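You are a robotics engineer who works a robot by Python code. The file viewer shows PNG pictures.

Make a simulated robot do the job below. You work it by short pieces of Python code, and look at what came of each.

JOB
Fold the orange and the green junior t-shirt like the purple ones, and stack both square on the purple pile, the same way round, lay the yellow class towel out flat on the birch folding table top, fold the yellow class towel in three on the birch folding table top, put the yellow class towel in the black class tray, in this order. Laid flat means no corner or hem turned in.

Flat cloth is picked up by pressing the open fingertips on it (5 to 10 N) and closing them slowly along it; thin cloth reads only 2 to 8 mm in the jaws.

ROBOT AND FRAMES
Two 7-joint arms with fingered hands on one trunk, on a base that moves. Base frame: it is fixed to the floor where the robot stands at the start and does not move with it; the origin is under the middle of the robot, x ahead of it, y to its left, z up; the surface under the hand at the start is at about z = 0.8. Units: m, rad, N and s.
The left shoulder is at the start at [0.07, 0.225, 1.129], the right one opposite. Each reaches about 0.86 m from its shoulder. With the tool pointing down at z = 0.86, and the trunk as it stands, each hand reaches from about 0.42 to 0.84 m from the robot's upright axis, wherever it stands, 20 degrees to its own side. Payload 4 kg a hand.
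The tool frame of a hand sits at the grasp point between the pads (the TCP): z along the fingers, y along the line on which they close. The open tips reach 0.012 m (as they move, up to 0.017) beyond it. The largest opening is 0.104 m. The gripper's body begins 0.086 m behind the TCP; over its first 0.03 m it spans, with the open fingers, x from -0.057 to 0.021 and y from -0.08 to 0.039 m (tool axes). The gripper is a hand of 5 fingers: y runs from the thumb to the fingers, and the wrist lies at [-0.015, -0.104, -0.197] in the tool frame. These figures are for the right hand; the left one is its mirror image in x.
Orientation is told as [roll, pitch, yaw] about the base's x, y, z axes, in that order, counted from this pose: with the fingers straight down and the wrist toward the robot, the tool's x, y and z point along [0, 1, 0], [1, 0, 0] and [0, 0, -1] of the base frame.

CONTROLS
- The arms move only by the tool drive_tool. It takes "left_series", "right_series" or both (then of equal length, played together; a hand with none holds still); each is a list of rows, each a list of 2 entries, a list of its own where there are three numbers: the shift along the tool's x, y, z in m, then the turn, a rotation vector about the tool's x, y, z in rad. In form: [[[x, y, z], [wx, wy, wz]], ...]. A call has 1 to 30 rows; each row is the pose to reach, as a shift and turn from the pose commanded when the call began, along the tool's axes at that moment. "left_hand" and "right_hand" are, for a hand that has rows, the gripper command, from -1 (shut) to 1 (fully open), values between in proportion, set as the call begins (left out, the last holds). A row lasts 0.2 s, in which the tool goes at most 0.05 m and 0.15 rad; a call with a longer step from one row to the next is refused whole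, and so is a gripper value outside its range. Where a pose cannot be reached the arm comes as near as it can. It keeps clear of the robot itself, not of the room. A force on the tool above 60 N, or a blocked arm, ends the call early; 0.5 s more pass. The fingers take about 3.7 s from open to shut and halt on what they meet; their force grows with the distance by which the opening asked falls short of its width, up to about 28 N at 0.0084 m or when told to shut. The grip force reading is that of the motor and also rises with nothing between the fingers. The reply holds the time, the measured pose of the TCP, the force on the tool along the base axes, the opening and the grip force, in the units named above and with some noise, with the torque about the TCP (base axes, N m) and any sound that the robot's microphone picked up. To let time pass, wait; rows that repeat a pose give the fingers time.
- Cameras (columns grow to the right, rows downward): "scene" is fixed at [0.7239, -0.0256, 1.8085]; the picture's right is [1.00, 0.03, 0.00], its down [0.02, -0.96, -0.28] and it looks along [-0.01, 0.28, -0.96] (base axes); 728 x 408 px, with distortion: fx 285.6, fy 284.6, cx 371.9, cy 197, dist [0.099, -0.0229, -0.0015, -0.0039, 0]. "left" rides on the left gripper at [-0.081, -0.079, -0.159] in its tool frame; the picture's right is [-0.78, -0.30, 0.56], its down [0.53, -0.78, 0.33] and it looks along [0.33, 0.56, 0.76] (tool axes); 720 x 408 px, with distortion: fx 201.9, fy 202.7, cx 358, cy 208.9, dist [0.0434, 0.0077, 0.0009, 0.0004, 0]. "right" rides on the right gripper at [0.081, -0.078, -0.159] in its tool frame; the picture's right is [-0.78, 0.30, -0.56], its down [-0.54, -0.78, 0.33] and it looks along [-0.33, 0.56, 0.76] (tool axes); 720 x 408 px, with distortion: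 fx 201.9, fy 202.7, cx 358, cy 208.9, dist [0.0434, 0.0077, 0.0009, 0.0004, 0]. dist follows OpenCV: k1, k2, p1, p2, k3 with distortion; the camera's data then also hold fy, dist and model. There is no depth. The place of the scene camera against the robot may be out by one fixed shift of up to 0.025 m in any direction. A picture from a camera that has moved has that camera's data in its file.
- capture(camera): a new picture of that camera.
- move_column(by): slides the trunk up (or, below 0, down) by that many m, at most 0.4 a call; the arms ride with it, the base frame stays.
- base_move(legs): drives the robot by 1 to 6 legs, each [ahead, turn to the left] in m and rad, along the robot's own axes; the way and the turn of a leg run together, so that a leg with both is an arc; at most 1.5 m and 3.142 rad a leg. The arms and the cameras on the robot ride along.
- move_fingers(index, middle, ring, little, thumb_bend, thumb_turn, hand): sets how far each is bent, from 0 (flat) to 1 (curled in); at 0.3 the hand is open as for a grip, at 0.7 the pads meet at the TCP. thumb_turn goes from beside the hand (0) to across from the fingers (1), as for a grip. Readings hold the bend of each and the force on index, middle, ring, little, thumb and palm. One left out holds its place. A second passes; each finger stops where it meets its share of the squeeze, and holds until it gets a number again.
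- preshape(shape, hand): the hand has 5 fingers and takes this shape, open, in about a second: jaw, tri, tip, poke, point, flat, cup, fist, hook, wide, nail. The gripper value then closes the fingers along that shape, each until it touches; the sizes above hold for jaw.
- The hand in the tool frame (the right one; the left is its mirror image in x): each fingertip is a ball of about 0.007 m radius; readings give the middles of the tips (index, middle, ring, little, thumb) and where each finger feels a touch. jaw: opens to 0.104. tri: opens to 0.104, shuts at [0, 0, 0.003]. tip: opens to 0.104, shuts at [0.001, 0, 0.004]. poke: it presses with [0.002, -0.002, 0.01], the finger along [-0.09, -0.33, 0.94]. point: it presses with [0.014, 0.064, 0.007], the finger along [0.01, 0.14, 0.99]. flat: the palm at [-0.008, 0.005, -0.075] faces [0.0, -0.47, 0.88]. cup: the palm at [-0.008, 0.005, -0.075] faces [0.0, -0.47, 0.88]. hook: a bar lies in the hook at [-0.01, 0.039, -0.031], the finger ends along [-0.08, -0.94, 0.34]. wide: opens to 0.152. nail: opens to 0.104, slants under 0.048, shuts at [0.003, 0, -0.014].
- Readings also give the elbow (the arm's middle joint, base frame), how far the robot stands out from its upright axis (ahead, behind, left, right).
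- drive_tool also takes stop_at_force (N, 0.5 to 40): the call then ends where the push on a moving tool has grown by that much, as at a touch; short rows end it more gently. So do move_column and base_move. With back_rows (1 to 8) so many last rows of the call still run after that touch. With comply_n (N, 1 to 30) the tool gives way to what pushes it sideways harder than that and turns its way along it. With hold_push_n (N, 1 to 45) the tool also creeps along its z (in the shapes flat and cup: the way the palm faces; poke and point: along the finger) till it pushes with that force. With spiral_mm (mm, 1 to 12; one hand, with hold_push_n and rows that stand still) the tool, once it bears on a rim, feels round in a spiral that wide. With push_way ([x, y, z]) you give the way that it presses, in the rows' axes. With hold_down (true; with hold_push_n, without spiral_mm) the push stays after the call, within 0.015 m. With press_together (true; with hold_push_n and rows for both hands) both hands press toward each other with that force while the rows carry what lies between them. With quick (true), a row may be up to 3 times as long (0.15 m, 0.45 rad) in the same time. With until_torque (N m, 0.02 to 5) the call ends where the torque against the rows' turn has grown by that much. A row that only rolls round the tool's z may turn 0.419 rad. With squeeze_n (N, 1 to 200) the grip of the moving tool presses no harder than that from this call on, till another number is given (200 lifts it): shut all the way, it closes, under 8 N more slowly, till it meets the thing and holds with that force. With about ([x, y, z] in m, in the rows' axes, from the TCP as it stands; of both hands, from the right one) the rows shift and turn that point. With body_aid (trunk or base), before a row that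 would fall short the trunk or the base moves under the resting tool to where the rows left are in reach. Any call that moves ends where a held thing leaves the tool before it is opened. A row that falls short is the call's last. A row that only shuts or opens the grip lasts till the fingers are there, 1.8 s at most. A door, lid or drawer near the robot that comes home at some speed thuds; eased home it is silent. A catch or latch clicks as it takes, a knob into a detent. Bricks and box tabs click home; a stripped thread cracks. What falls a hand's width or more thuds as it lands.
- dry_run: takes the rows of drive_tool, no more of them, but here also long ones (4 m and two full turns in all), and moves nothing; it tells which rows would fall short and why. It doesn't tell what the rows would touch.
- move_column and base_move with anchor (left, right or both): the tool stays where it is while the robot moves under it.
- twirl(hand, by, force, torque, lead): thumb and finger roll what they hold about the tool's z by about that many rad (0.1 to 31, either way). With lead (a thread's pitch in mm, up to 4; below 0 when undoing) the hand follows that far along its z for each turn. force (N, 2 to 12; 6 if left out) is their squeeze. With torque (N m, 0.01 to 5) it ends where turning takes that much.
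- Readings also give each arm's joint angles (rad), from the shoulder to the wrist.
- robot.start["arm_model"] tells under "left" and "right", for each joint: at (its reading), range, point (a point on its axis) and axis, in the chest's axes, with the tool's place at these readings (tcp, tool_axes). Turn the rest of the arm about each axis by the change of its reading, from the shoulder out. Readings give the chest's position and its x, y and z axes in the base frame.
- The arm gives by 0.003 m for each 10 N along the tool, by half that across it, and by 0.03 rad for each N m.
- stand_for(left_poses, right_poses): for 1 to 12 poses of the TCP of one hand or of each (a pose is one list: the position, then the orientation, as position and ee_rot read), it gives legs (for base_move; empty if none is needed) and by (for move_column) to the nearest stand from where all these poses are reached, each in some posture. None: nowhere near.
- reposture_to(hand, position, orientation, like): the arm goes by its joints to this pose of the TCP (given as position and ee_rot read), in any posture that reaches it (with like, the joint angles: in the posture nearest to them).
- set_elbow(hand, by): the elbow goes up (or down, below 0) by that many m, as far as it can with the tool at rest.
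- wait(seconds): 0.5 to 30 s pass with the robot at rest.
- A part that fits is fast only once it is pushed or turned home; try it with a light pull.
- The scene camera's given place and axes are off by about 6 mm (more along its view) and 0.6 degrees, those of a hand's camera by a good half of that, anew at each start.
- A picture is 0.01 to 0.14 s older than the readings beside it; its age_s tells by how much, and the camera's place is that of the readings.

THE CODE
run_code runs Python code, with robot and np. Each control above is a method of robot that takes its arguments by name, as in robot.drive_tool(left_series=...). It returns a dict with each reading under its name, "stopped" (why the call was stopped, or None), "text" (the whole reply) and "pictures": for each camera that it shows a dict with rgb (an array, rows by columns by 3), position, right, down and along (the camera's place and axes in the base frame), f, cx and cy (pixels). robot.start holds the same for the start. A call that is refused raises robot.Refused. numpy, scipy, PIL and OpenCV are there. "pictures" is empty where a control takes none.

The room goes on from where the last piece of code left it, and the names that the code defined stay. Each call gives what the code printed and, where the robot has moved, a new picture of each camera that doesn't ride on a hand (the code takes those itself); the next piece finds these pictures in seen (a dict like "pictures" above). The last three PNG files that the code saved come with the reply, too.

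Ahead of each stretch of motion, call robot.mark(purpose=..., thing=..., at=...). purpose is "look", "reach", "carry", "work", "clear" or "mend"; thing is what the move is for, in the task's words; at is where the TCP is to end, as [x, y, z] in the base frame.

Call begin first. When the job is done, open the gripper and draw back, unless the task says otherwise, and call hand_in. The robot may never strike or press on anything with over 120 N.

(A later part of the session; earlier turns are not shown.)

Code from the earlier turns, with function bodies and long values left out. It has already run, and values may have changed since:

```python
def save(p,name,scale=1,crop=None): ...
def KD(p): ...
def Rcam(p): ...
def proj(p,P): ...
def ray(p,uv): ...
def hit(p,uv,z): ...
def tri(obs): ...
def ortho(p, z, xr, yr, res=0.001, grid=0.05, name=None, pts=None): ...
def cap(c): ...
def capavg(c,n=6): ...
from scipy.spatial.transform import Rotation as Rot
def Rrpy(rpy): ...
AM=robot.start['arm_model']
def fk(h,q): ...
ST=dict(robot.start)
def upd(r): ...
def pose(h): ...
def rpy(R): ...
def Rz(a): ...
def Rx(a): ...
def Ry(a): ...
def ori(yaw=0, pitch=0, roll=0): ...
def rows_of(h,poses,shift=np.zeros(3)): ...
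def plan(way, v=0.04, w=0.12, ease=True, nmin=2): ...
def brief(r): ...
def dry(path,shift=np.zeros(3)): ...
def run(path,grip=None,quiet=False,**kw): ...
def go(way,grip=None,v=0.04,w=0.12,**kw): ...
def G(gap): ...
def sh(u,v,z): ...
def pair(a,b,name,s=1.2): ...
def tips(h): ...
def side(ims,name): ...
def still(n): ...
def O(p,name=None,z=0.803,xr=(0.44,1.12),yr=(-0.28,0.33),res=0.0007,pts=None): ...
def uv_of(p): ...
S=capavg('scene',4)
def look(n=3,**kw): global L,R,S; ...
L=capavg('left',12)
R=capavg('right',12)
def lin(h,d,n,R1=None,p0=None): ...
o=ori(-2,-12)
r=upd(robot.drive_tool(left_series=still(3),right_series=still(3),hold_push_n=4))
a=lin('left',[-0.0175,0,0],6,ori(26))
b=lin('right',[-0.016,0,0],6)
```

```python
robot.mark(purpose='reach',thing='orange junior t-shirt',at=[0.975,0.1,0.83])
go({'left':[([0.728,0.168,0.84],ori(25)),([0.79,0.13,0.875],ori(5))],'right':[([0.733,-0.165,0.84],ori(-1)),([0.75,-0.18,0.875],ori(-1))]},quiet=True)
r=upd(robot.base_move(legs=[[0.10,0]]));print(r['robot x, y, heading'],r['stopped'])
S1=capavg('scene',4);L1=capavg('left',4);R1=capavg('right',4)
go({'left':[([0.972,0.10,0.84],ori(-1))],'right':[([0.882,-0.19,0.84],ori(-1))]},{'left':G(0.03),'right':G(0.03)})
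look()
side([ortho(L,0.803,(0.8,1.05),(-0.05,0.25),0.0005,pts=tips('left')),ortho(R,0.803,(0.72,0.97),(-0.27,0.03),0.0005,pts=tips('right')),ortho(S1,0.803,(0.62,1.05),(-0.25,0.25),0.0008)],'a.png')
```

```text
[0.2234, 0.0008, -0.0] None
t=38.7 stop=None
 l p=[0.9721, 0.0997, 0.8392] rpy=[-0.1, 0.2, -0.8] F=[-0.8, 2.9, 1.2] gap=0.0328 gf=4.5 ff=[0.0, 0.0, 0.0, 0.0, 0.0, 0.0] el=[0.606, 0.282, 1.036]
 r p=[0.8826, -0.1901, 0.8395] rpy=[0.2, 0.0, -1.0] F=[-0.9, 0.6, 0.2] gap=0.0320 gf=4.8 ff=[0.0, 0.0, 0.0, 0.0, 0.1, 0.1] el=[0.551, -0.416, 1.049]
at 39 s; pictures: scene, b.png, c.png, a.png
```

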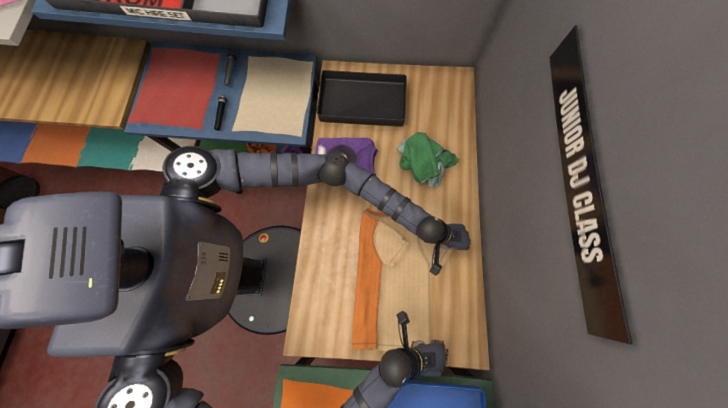

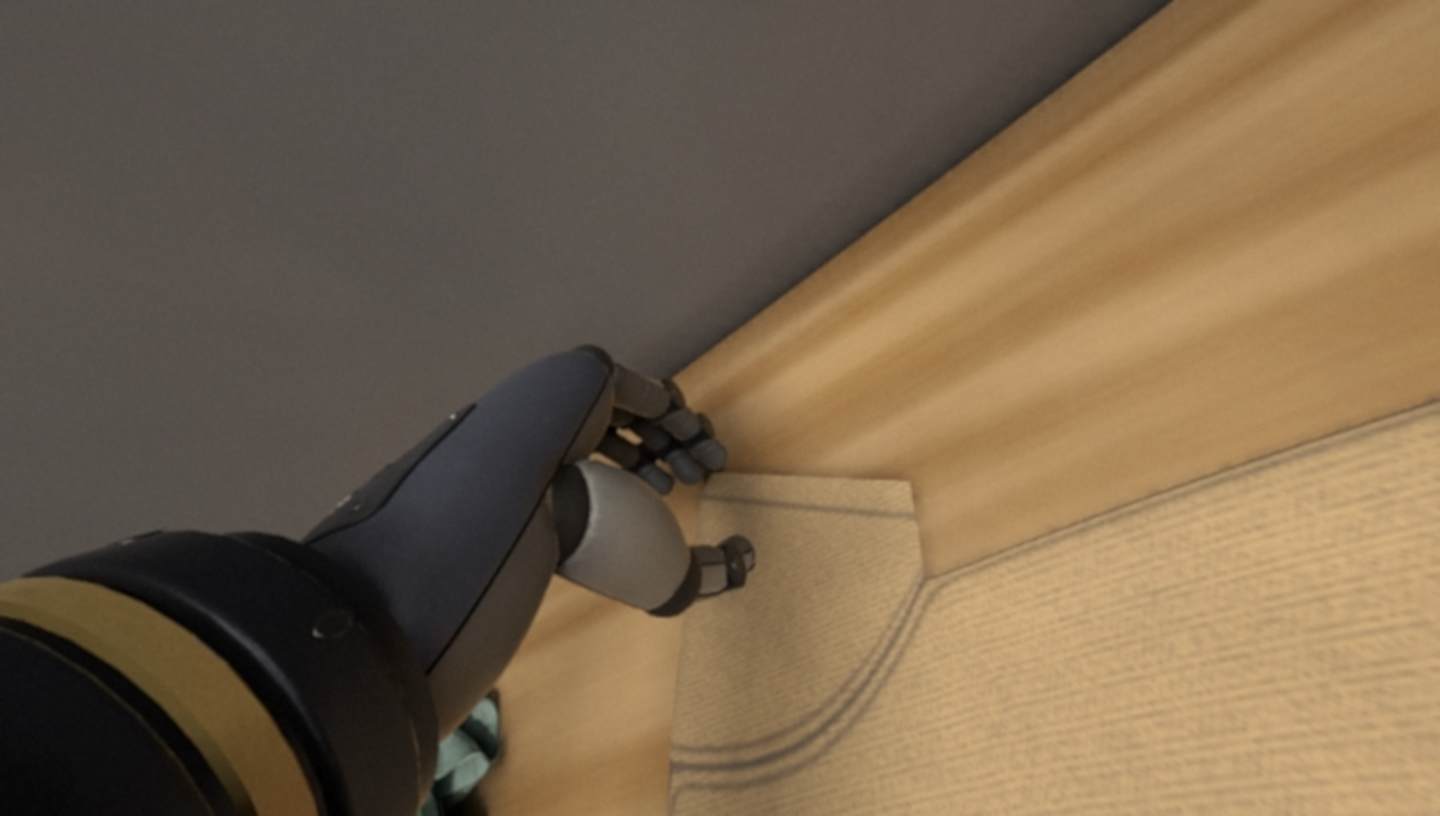

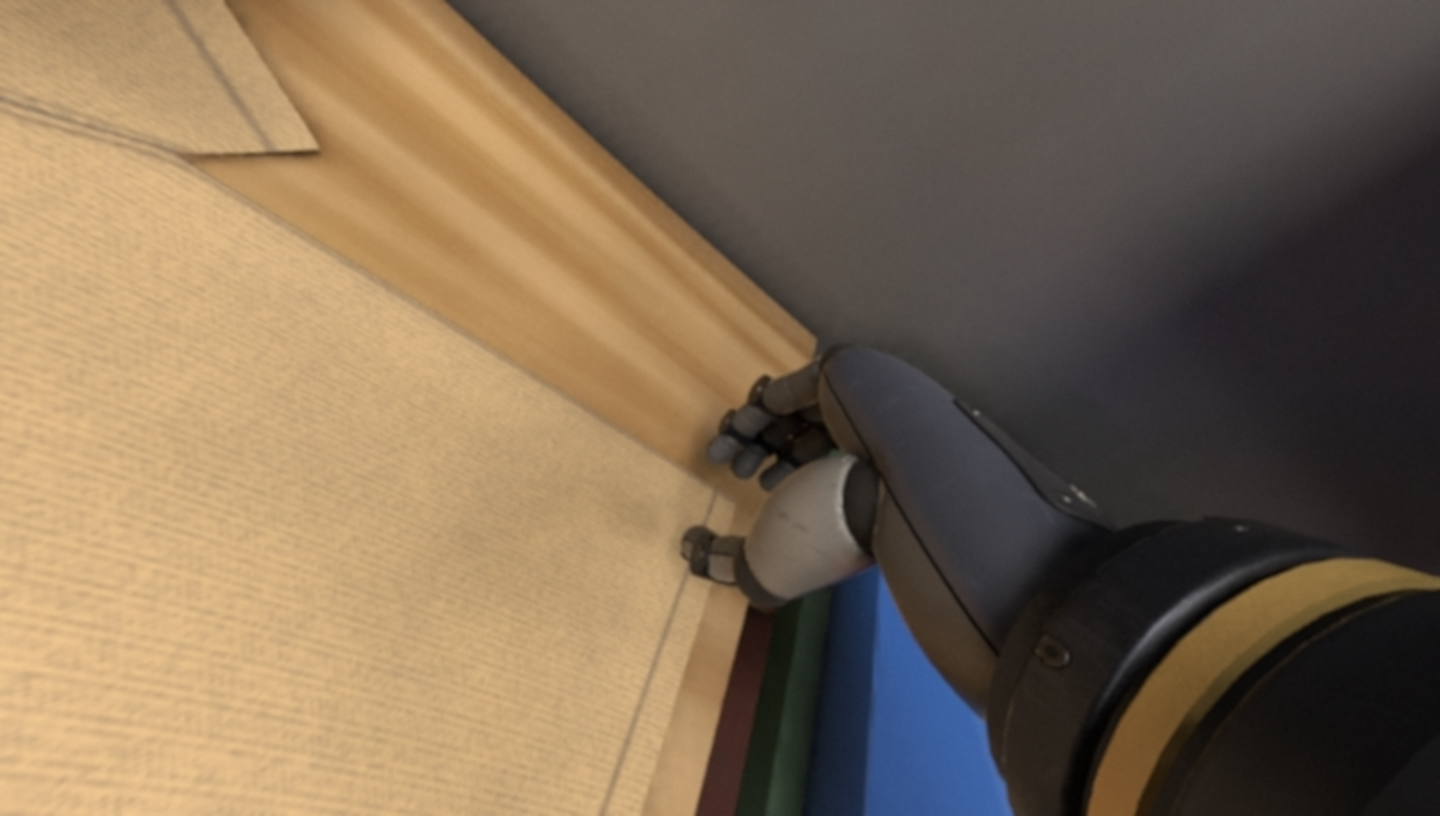

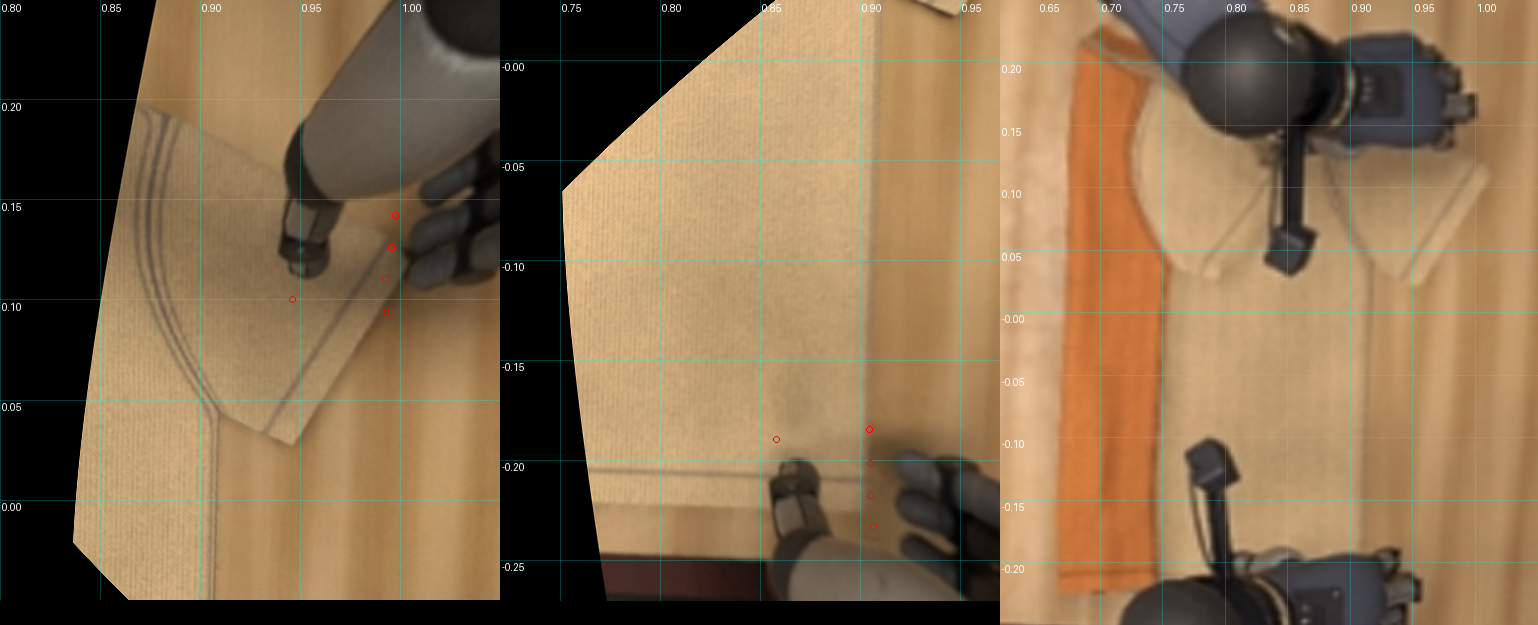

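```python
def press(hs,n=7,need=3.5,rows=4):
    for k in range(4):
        r=upd(robot.drive_tool(**{h+'_series':still(rows if k==0 else 2) for h in hs},hold_push_n=n))
        if all(r[h+'_wrist_force'][2]>need for h in hs): break
    brief(r);return r
def pinch(sh_,n=7,gap=0.03):
    # sh_: {hand: shift along tool y while closing}
    k=max(3,int(round(gap/0.028/0.2))-1)
    kw={}
    for h,s in sh_.items():
        kw[h+'_series']=[[[0,s*min(1,(i+1.5)/k),0],[0,0,0]] for i in range(k+3)];kw[h+'_hand']=-1
    r=upd(robot.drive_tool(**kw,hold_push_n=n));brief(r);return r
go({'left':[([0.970,0.103,0.816],ori(-1))],'right':[([0.879,-0.188,0.816],ori(-1))]},{'left':G(0.028),'right':G(0.024)},quiet=True)
press(['left','right'])
print(tips('left')[[0,1,4]],tips('right')[[0,1,4]])
pinch({'left':-0.014,'right':-0.012},gap=0.027)
robot.mark(purpose='work',thing='orange junior t-shirt',at=[0.768,0.105,0.83])
go({'left':[([0.94,0.103,0.85],ori(-1)),([0.905,0.104,0.882],ori(-1,2)),([0.852,0.105,0.902],ori(-1,4))],
    'right':[([0.865,-0.188,0.826],ori(-1)),([0.860,-0.188,0.833],ori(-1,2)),([0.850,-0.188,0.837],ori(-1,4))]},v=0.025)
look()
```

```text
t=41.0 stop=None
 l p=[0.971, 0.1033, 0.8134] rpy=[-0.1, -0.6, -1.3] F=[2.1, 3.0, 5.9] gap=0.0283 gf=0.0 ff=[0.0, 0.1, 0.0, 0.1, 0.0, 0.0] el=[0.601, 0.283, 1.022]
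 r p=[0.8789, -0.1875, 0.8131] rpy=[-0.2, -0.1, -1.0] F=[-0.4, 1.0, 5.9] gap=0.0247 gf=0.0 ff=[0.0, 0.0, 0.0, 0.1, 0.0, 0.0] el=[0.55, -0.412, 1.038]
[[0.99169685 0.09691514 0.81004082]
 [0.99189833 0.11411402 0.80950425]
 [0.9487321  0.10350637 0.81025549]] [[ 0.89771049 -0.18163094  0.80911883]
 [ 0.89732141 -0.19862671  0.80916963]
 [ 0.85870881 -0.18716572  0.81005962]]
t=43.0 stop=None
 l p=[0.956, 0.1029, 0.8136] rpy=[-0.2, -0.5, -1.4] F=[0.5, 0.7, 6.2] gap=0.0000 gf=28.1 ff=[0.0, 0.0, 0.0, 0.0, 0.0, 0.0] el=[0.596, 0.297, 1.017]
 r p=[0.8669, -0.1872, 0.8132] rpy=[-0.1, -0.3, -1.0] F=[0.0, 2.1, 6.5] gap=0.0000 gf=28.2 ff=[0.0, 0.0, 0.0, 0.1, 0.0, 0.0] el=[0.544, -0.419, 1.037]
t=45.2 stop=None
 l p=[0.8532, 0.1049, 0.8981] rpy=[0.4, -3.5, -0.6] F=[1.3, 1.0, -1.4] gap=0.0000 gf=28.1 ff=[0.0, 0.0, 0.0, 0.1, 0.1, 0.0] el=[0.5709, 0.375, 1.029]
 r p=[0.8503, -0.1883, 0.8321] rpy=[-0.1, -3.7, -1.1] F=[0.2, 0.1, 0.8] gap=0.0000 gf=28.2 ff=[0.0, 0.0, 0.1, 0.1, 0.0, 0.0] el=[0.532, -0.437, 1.042]
at 46 s; pictures: scene, a.png, b.png, c.png
```

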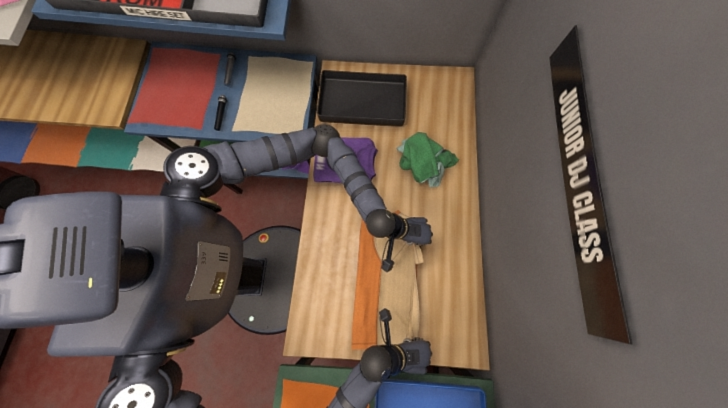

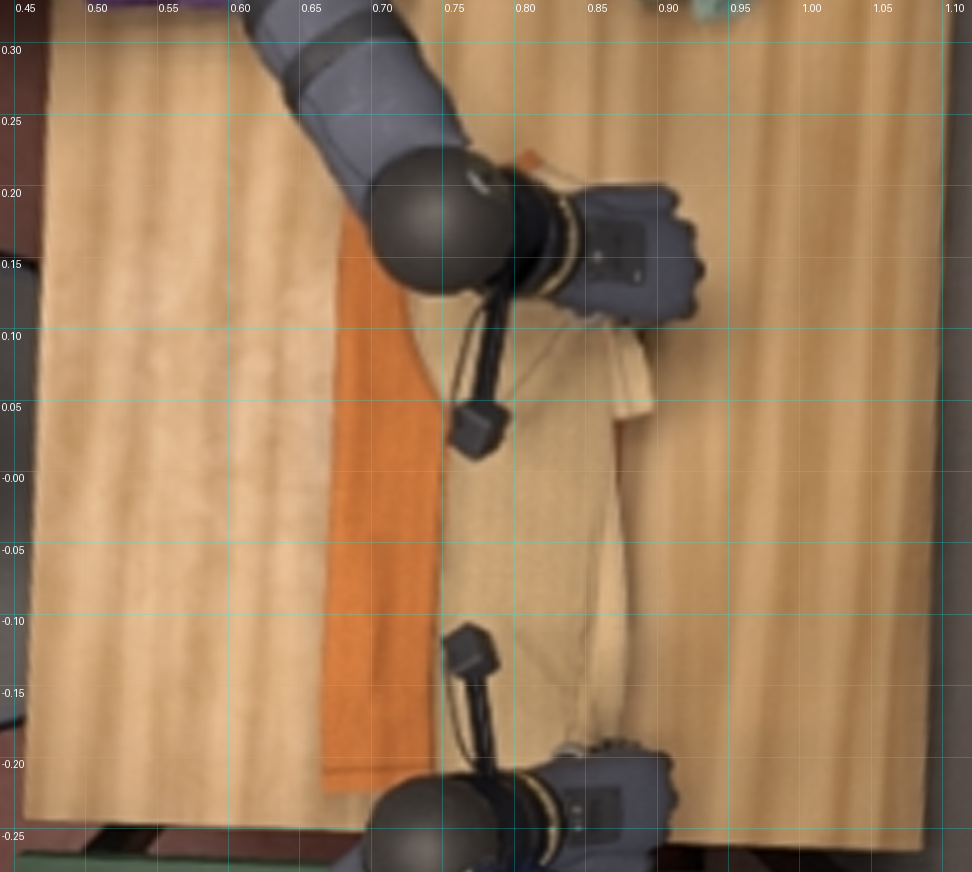

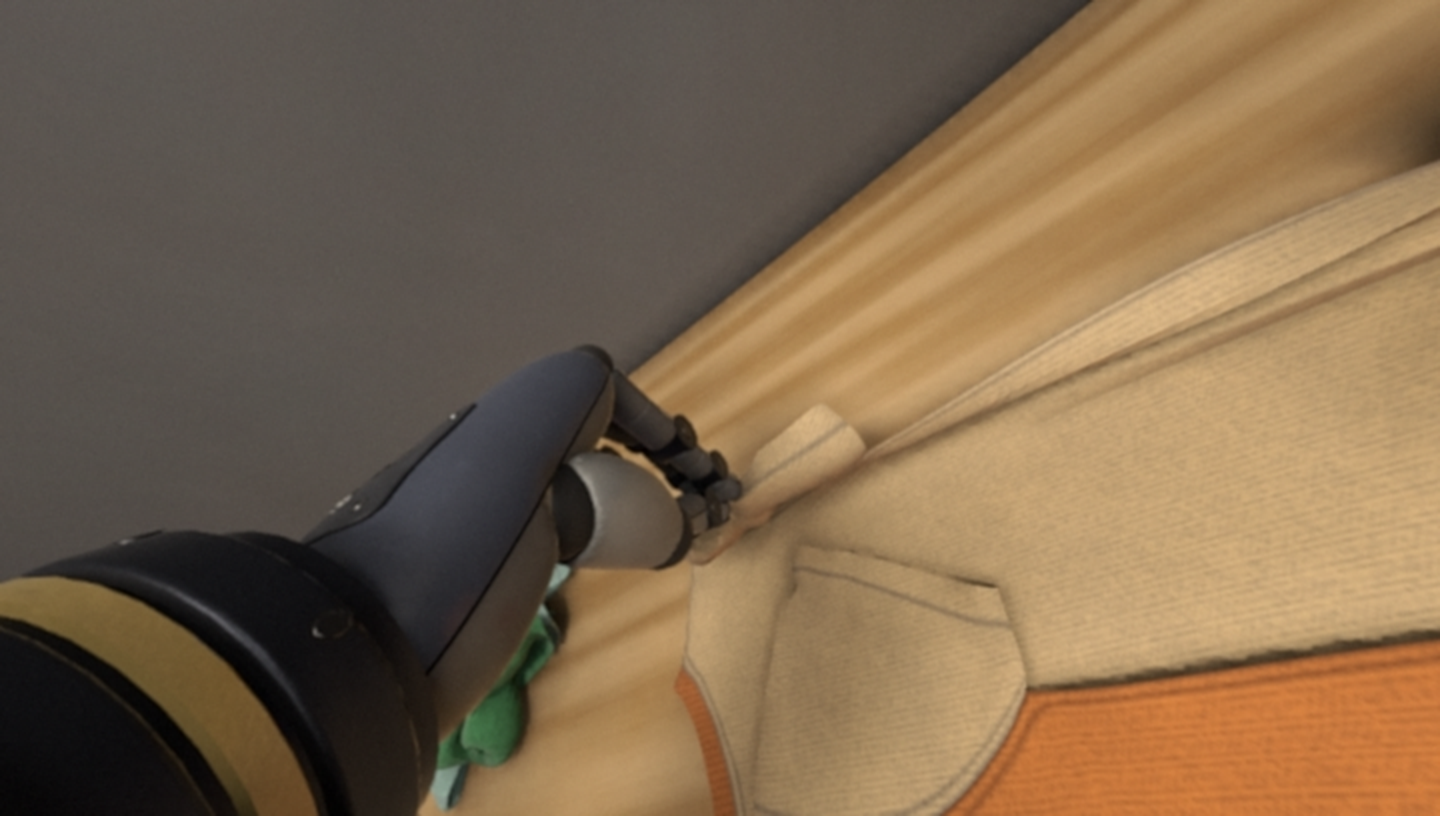

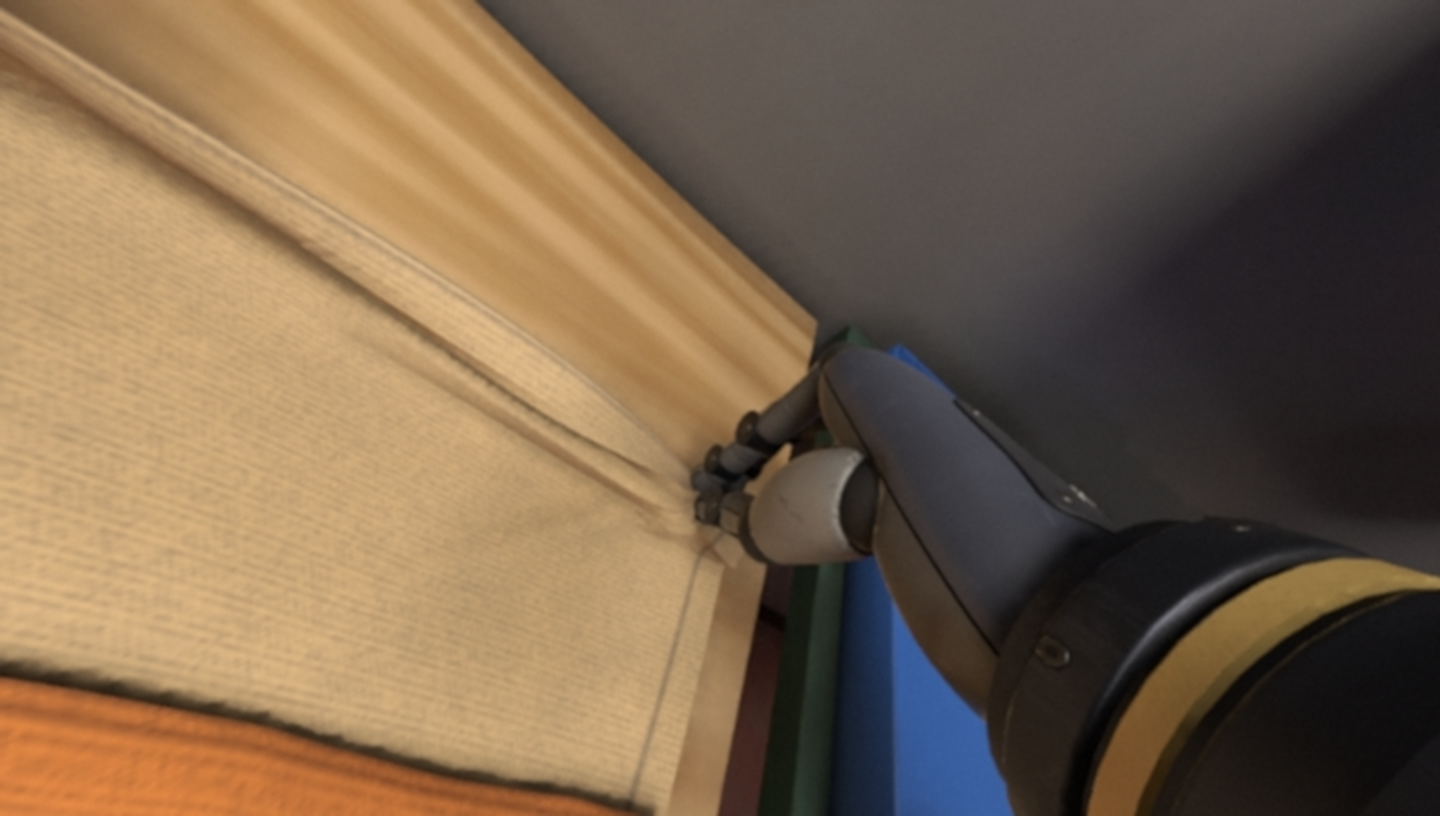

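```python
go({'left':[([0.81,0.105,0.888],ori(-1,6)),([0.778,0.106,0.858],ori(-1,8)),([0.763,0.106,0.832],ori(-1,10))],
    'right':[([0.840,-0.188,0.836],ori(-1,6)),([0.833,-0.188,0.831],ori(-1,8)),([0.829,-0.188,0.826],ori(-1,10))]},v=0.025)
look()
```

```text
t=51.6 stop=None
 l p=[0.7634, 0.1061, 0.8314] rpy=[0.1, -10.0, -1.2] F=[2.2, 1.2, 2.6] gap=0.0000 gf=27.8 ff=[0.0, 0.0, 0.1, 0.0, 0.0, 0.0] el=[0.521, 0.415, 0.983]
 r p=[0.8292, -0.1881, 0.8263] rpy=[0.2, -9.7, -1.1] F=[1.7, 1.7, 1.1] gap=0.0000 gf=27.6 ff=[0.0, 0.0, 0.1, 0.0, 0.0, 0.0] el=[0.513, -0.453, 1.032]
at 52 s; pictures: scene, a.png, b.png, c.png
```

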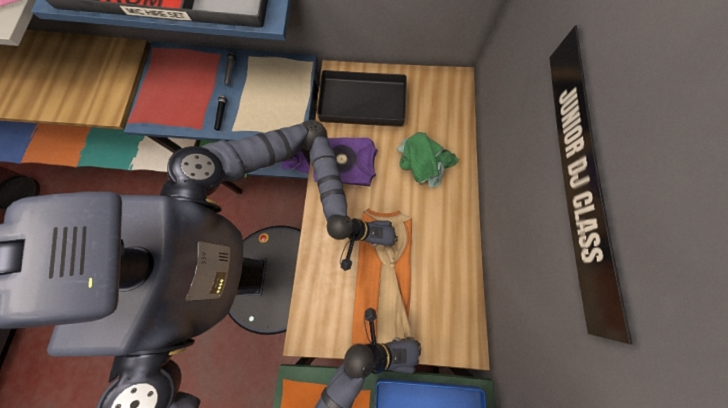

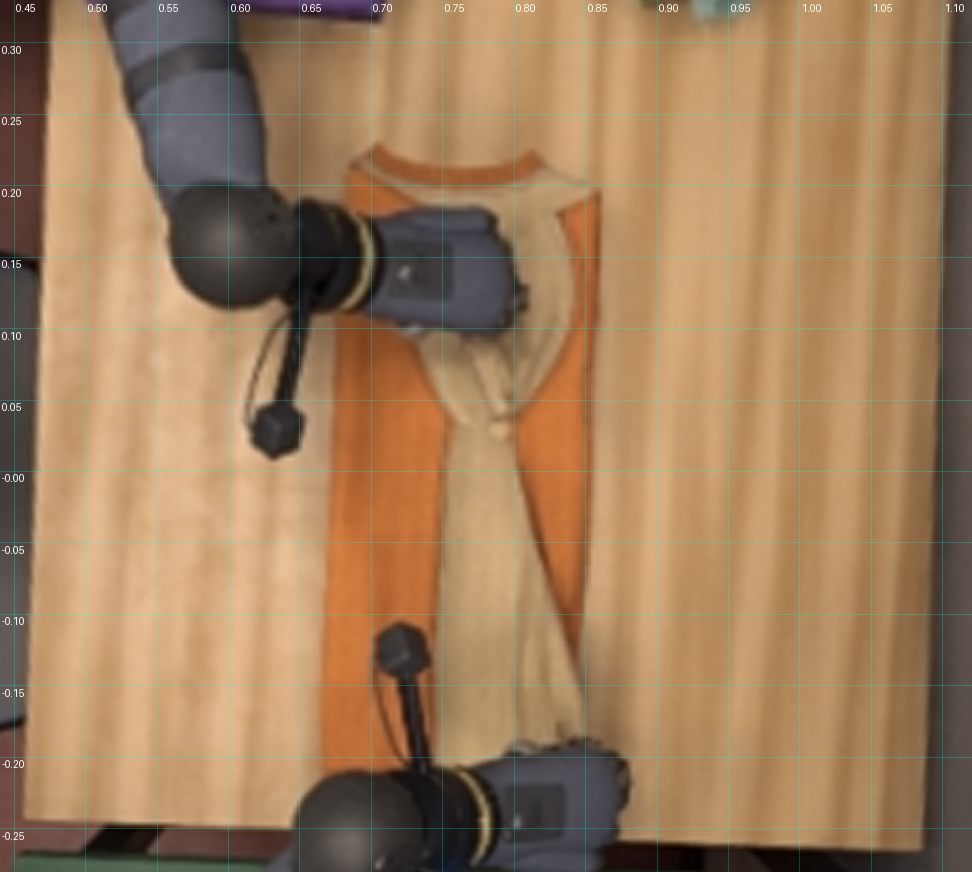

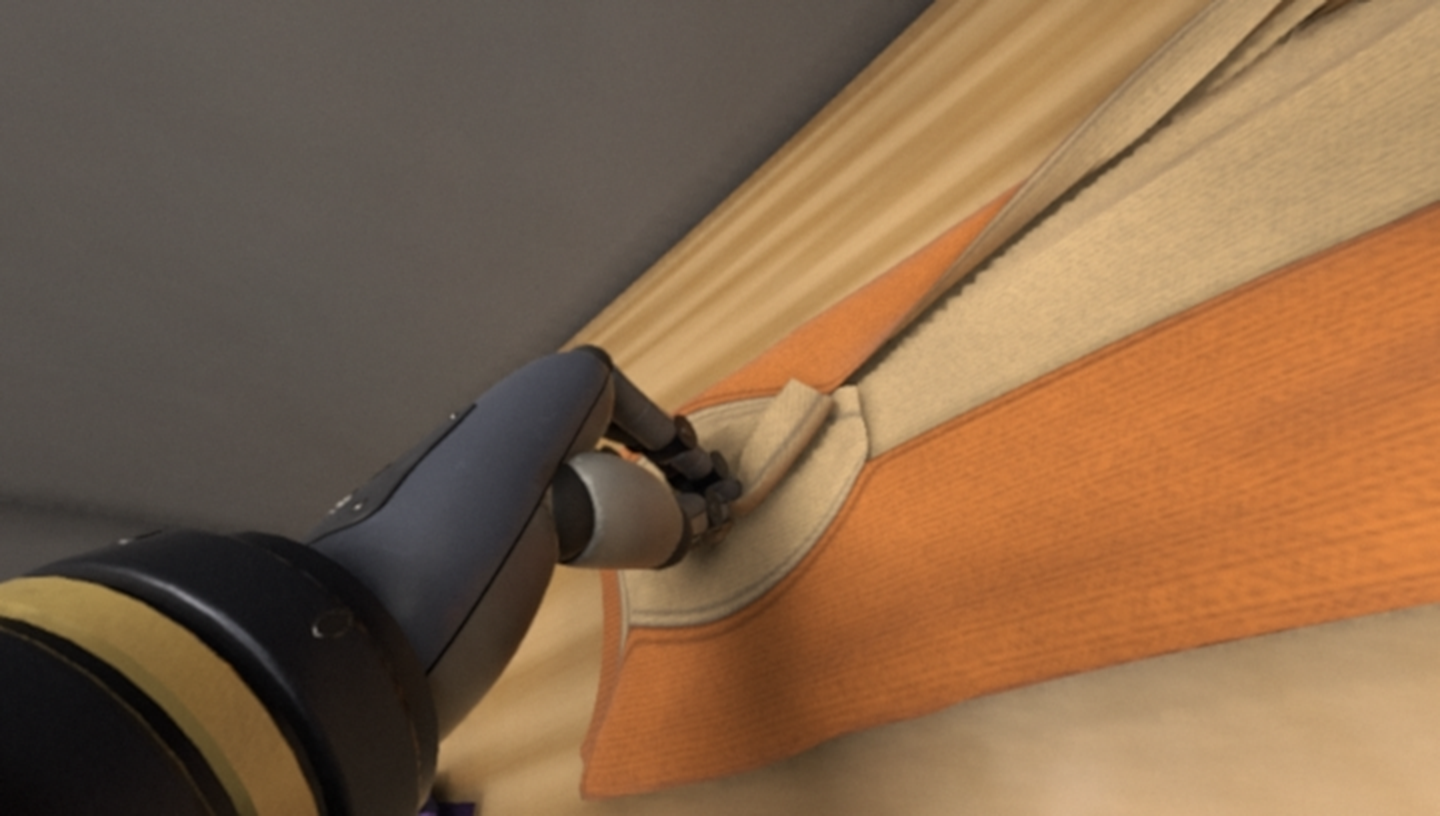

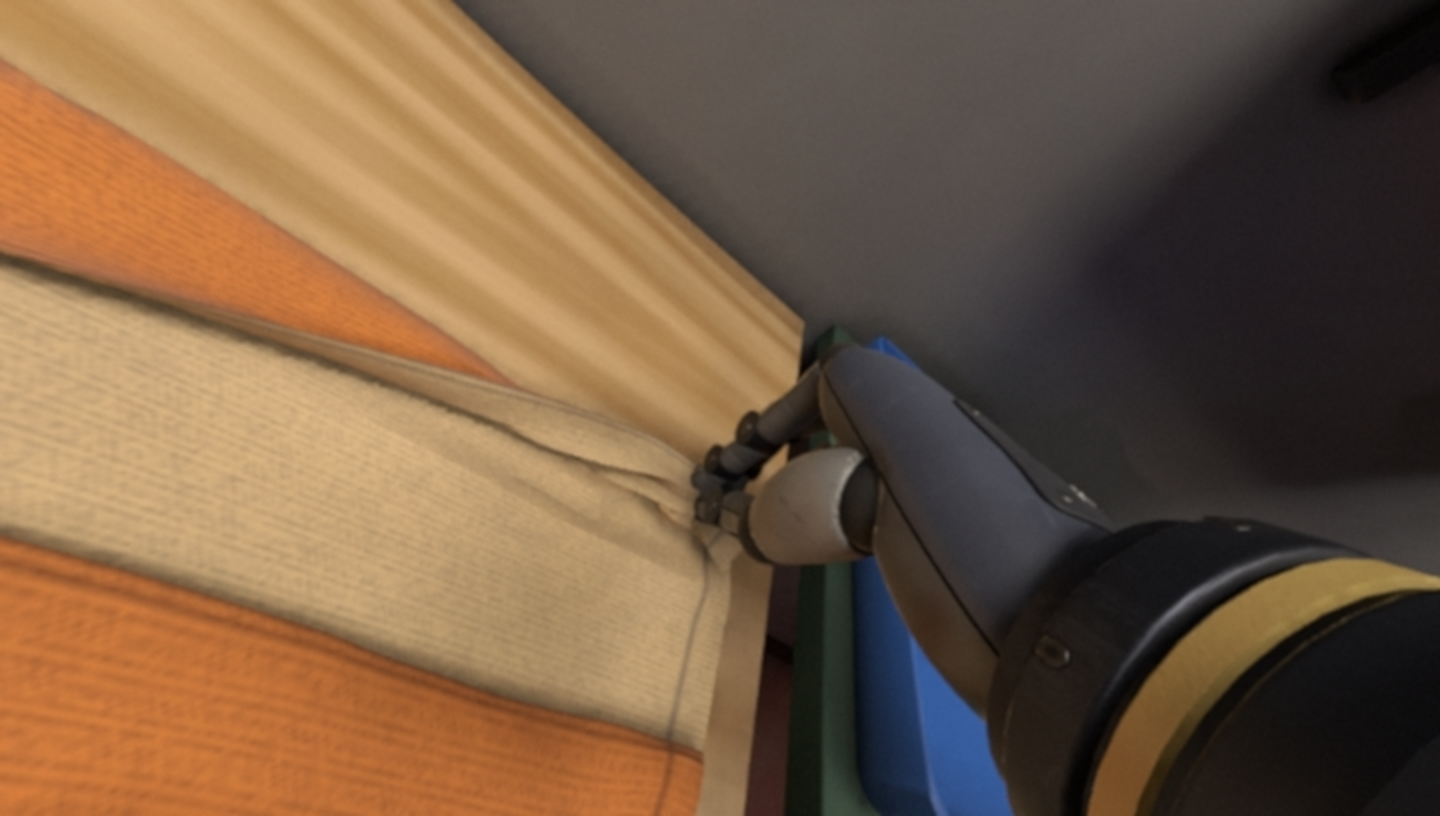

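```python
robot.mark(purpose='clear',thing='orange junior t-shirt',at=[0.68,0.09,0.885])
path={}
a=lin('left',[0,-0.004,-0.001],5,ori(-1,-6));b=lin('left',[-0.075,-0.008,0.001],6,ori(-1,-8),a[-1]);c=lin('left',[-0.01,0,0.05],3,ori(-1,0),b[-1]);path['left']=a+b+c
a=lin('right',[0.003,0,-0.001],5,ori(-1,-6));b=lin('right',[-0.075,0.0,0.0],6,ori(-1,-8),a[-1]);c=lin('right',[-0.01,0,0.05],3,ori(-1,0),b[-1]);path['right']=a+b+c
run(path,{'left':G(0.034),'right':G(0.034)})
look()
```

```text
t=54.9 stop=None
 l p=[0.6771, 0.0947, 0.8816] rpy=[-0.2, -0.2, -1.0] F=[0.4, 2.2, -0.2] gap=0.0346 gf=0.1 ff=[0.1, 0.0, 0.1, 0.0, 0.1, 0.0] el=[0.536, 0.411, 1.002]
 r p=[0.7455, -0.1879, 0.8755] rpy=[-0.1, -0.3, -0.7] F=[0.1, 1.1, -2.4] gap=0.0343 gf=0.2 ff=[0.0, 0.0, 0.1, 0.0, 0.1, 0.1] el=[0.497, -0.477, 1.063]
at 55 s; pictures: scene, a.png, b.png, c.png
```

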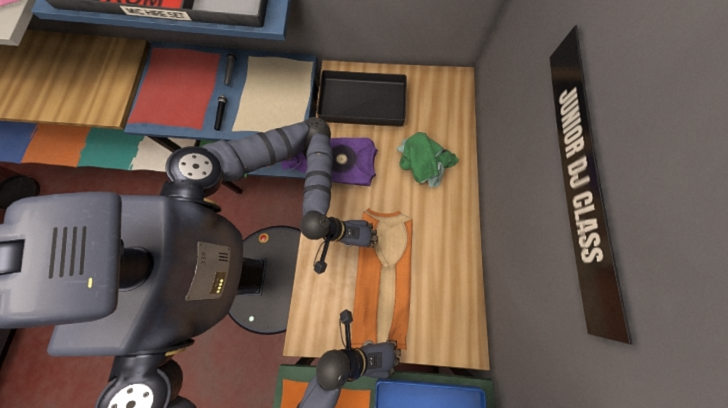

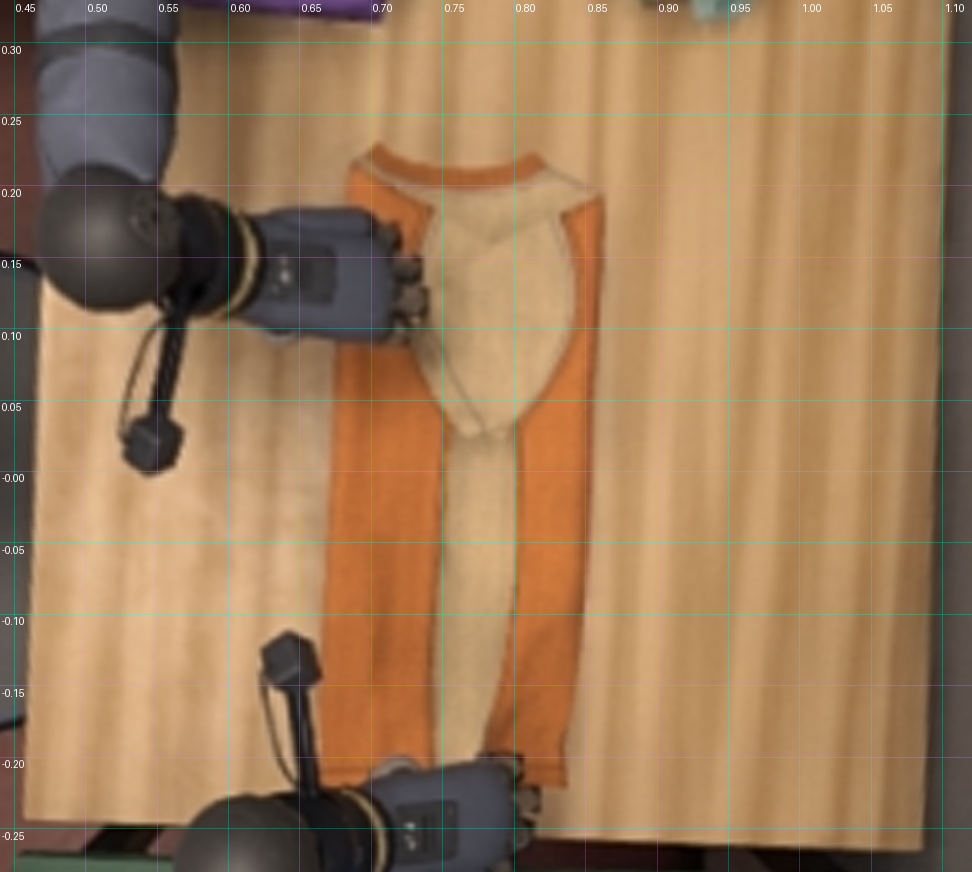

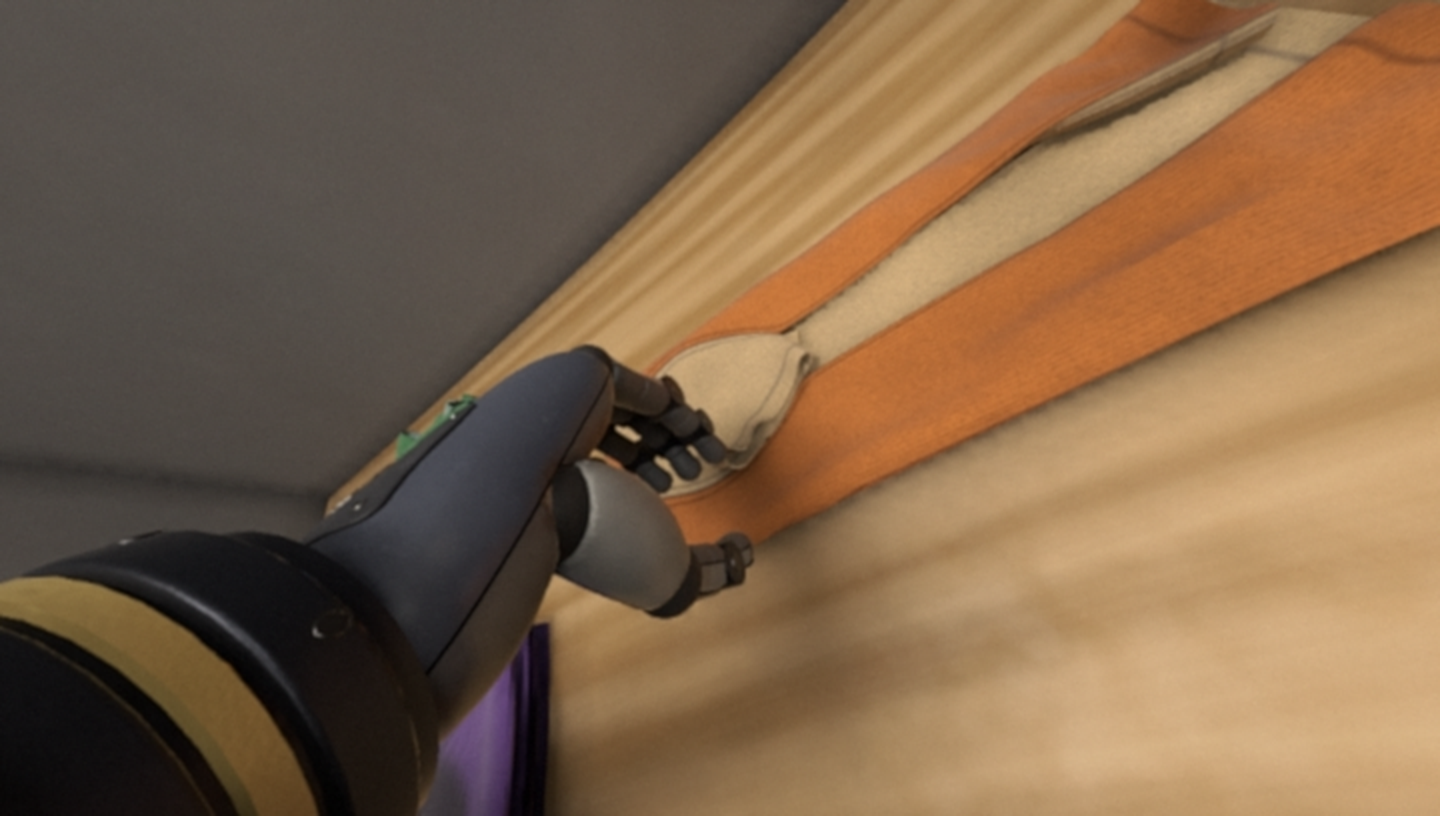

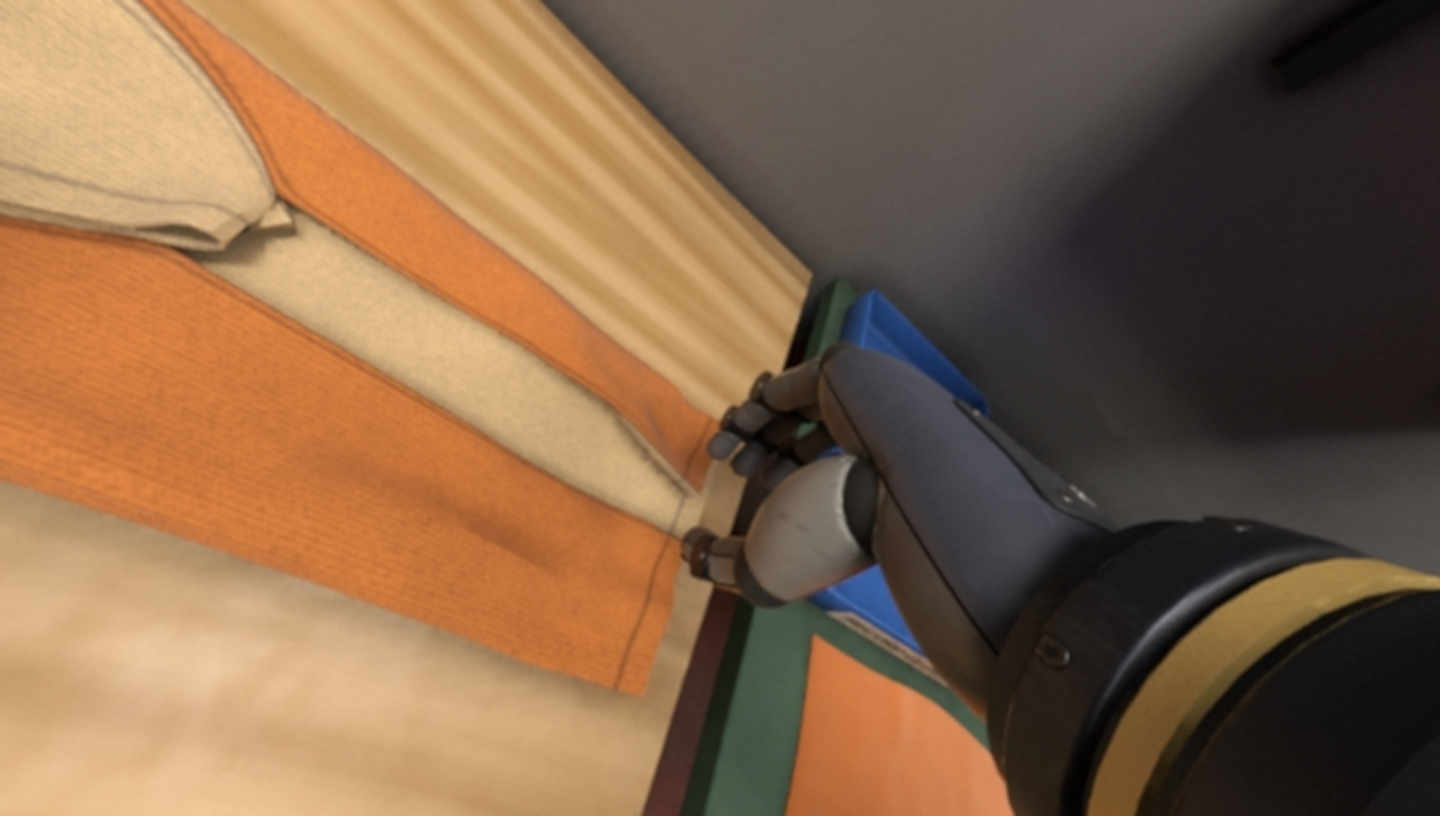

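```python
gL=np.array([0.682,-0.193,0.84]);gR=np.array([0.814,-0.197,0.84])
way={'left':[([0.66,0.0,0.90],ori(-45)),([0.675,-0.14,0.885],ori(-85)),(gL,ori(-92))],
     'right':[([0.82,-0.22,0.90],ori(45)),([0.82,-0.205,0.885],ori(82)),(gR,ori(88))]}
path=plan(way);t=dry(path);print(t)
full={'left':way['left']+[([0.682,-0.18,0.813],ori(-92)),([0.69,0,0.96],ori(-92)),([0.698,0.16,0.835],ori(-92)),([0.70,0.24,0.835],ori(-92))],
      'right':way['right']+[([0.814,-0.18,0.813],ori(88)),([0.822,0,0.96],ori(88,0,0)),([0.83,0.16,0.835],ori(88)),([0.832,0.24,0.835],ori(88))]}
print(dry(plan(full)))
print(ori(88,0,20)[:,2],ori(88,0,-20)[:,2])
```

```text
right hand would fall short: row 8, 9, 10, 11, 12, 13, 14, 15, 16, 17 (row 8: joint 7 at its end (1 is at the shoulder); short by 0.004 m and 0.14 rad; another posture of the arm reaches the last pose; with body_aid the robot looks for a place from which the rows are in reach)
left fingertips at the last pose, as now bent (base frame): [[0.676, -0.217, 0.835], [0.693, -0.217, 0.835], [0.709, -0.218, 0.839], [0.723, -0.222, 0.852], [0.683, -0.168, 0.836]]
right fingertips at the last pose, as now bent (base frame): [[0.81, -0.173, 0.835], [0.827, -0.174, 0.835], [0.844, -0.175, 0.839], [0.859, -0.172, 0.852], [0.814, -0.223, 0.836]]
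right hand would fall short: row 7, 8, 9, 10, 11, 12, 13, 14, 15, 16, 17, 18, 19, 20, 21, 22, 23, 24, 25, 26, 27, 28, 29, 30 (row 7: joint 7 at its end (1 is at the shoulder); short by 0.003 m and 0.052 rad; no clear posture reaches the last pose from here; it does with the base 0.1 m ahead and 0.0 to the left; it does with the tool turned by [0.349, -0.384, 0.0] rad about the base axes; with body_aid the robot looks for a place from which the rows are in reach)
left fingertips at the last pose, as now bent (base frame): [[0.694, 0.216, 0.831], [0.711, 0.216, 0.831], [0.727, 0.215, 0.835], [0.742, 0.211, 0.848], [0.702, 0.265, 0.832]]
right fingertips at the last pose, as now bent (base frame): [[0.829, 0.264, 0.83], [0.846, 0.263, 0.83], [0.863, 0.262, 0.834], [0.878, 0.265, 0.847], [0.834, 0.214, 0.831]]
[-0.34181179  0.01193633 -0.93969262] [ 0.34181179 -0.01193633 -0.93969262]
at 55 s; pictures: scene
```

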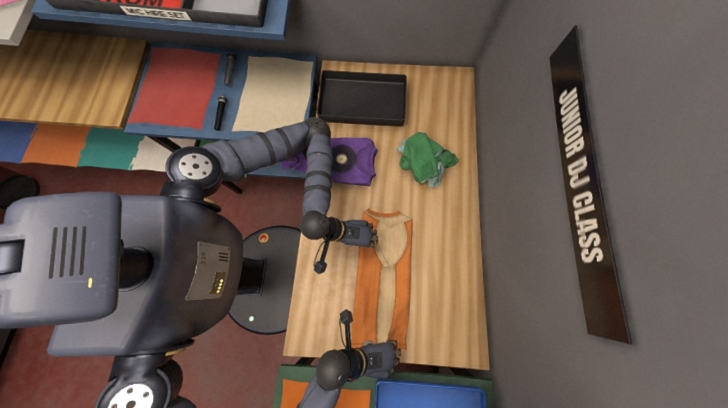

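```python
from scipy.optimize import least_squares
def chest(): return np.array(ST['chest position']),np.array(ST['chest axes']).T
def ik(h,p,R,q0,ch=None,wq=0.01):
    c,A=chest() if ch is None else ch
    pl=A.T@(np.array(p)-c);Rl=A.T@R
    rg=np.array(AM[h]['range']);q0=np.clip(np.array(q0,float),rg[:,0]+1e-3,rg[:,1]-1e-3)
    def f(q):
        a,B,pts,ax=fk(h,q)
        return np.r_[(a-pl)*5,Rot.from_matrix(Rl.T@B).as_rotvec(),wq*(q-q0)]
    s=least_squares(f,q0,bounds=(rg[:,0],rg[:,1]),max_nfev=60)
    a,B,pts,ax=fk(h,s.x)
    return s.x,np.linalg.norm(a-pl),np.degrees(Rot.from_matrix(Rl.T@B).magnitude()),c+A@pts[3]
def chest_at(x,y,hd,z=1.129): return np.array([x,y,z]),Rz(hd)
qR=np.array(ST['right_joint angles']);qL=np.array(ST['left_joint angles']);print(qL,qR)
qN=qR.copy();qN[4]+=np.pi;qN[5]*=-1;qN[6]+=np.pi
def show(h,p,R,q0,ch=None):
    q,e,a,el=ik(h,p,R,q0,ch);print(h[0],np.round(p,3),np.round(q,2),'err %.3f %.1f'%(e,a),np.round(el,2));return q
for q0 in (qR,qN):
    q=show('right',[0.814,-0.197,0.813],ori(88),q0)
    q=show('right',[0.83,0.16,0.83],ori(88),q)
    q=show('right',[0.83,0.23,0.83],ori(88,0,-20),q)
    show('right',[0.45,-0.05,0.81],ori(30,45),q0,chest_at(0.0,0,0))
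    show('right',[0.72,0.33,0.86],ori(30,-20),q0)
    show('right',[0.52,0.33,1.06],ori(30,20),q0)
```

```text
[ 1.068  0.656 -1.225  2.278  0.621 -1.733  1.351] [ 1.243  0.925 -1.372  2.105 -2.379  1.368 -1.923]
r [ 0.814 -0.197  0.813] [ 1.74  0.56 -2.57  1.16 -2.86 -0.86 -2.07] err 0.017 15.2 [ 0.58 -0.39  1.16]
r [0.83 0.16 0.83] [ 1.73 -0.24 -2.57  0.82 -2.86 -0.67 -1.47] err 0.008 6.3 [ 0.61 -0.14  1.16]
r [0.83 0.23 0.83] [ 1.79 -0.39 -2.57  0.94 -2.86 -0.25 -1.57] err 0.007 5.4 [ 0.59 -0.09  1.18]
r [ 0.45 -0.05  0.81] [-0.16  0.48 -0.46  2.17 -2.86  0.36 -3.  ] err 0.008 5.9 [ 0.04 -0.37  0.83]
r [0.72 0.33 0.86] [ 1.42 -0.4  -1.57  0.94 -1.96  1.13 -2.25] err 0.041 12.1 [ 0.59 -0.08  1.08]
r [0.52 0.33 1.06] [ 2.22 -0.4  -1.57  1.73 -2.05  1.24 -1.3 ] err 0.023 6.6 [ 0.53 -0.08  1.31]
r [ 0.814 -0.197  0.813] [ 1.    0.62 -0.9   1.2   1.63 -1.4  -1.16] err 0.000 0.0 [ 0.53 -0.41  0.99]
r [0.83 0.16 0.83] [ 1.24 -0.22 -1.08  0.59  1.43 -1.16 -0.92] err 0.000 0.0 [ 0.6  -0.14  1.03]
r [0.83 0.23 0.83] [ 1.19 -0.26 -1.23  0.79  1.11 -0.9  -0.71] err 0.000 0.0 [ 0.59 -0.12  1.02]
r [ 0.45 -0.05  0.81] [ 0.77  0.87 -1.68  2.19 -0.86 -0.92  1.76] err 0.000 0.0 [ 0.23 -0.46  0.96]
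r [0.72 0.33 0.86] [ 1.42 -0.4  -1.57  0.93  1.18 -1.13  0.89] err 0.041 12.1 [ 0.59 -0.08  1.08]
r [0.52 0.33 1.06] [ 2.22 -0.4  -1.57  1.73  1.09 -1.24  1.84] err 0.023 6.6 [ 0.53 -0.08  1.31]
at 55 s; pictures: none, as the robot has not moved
```

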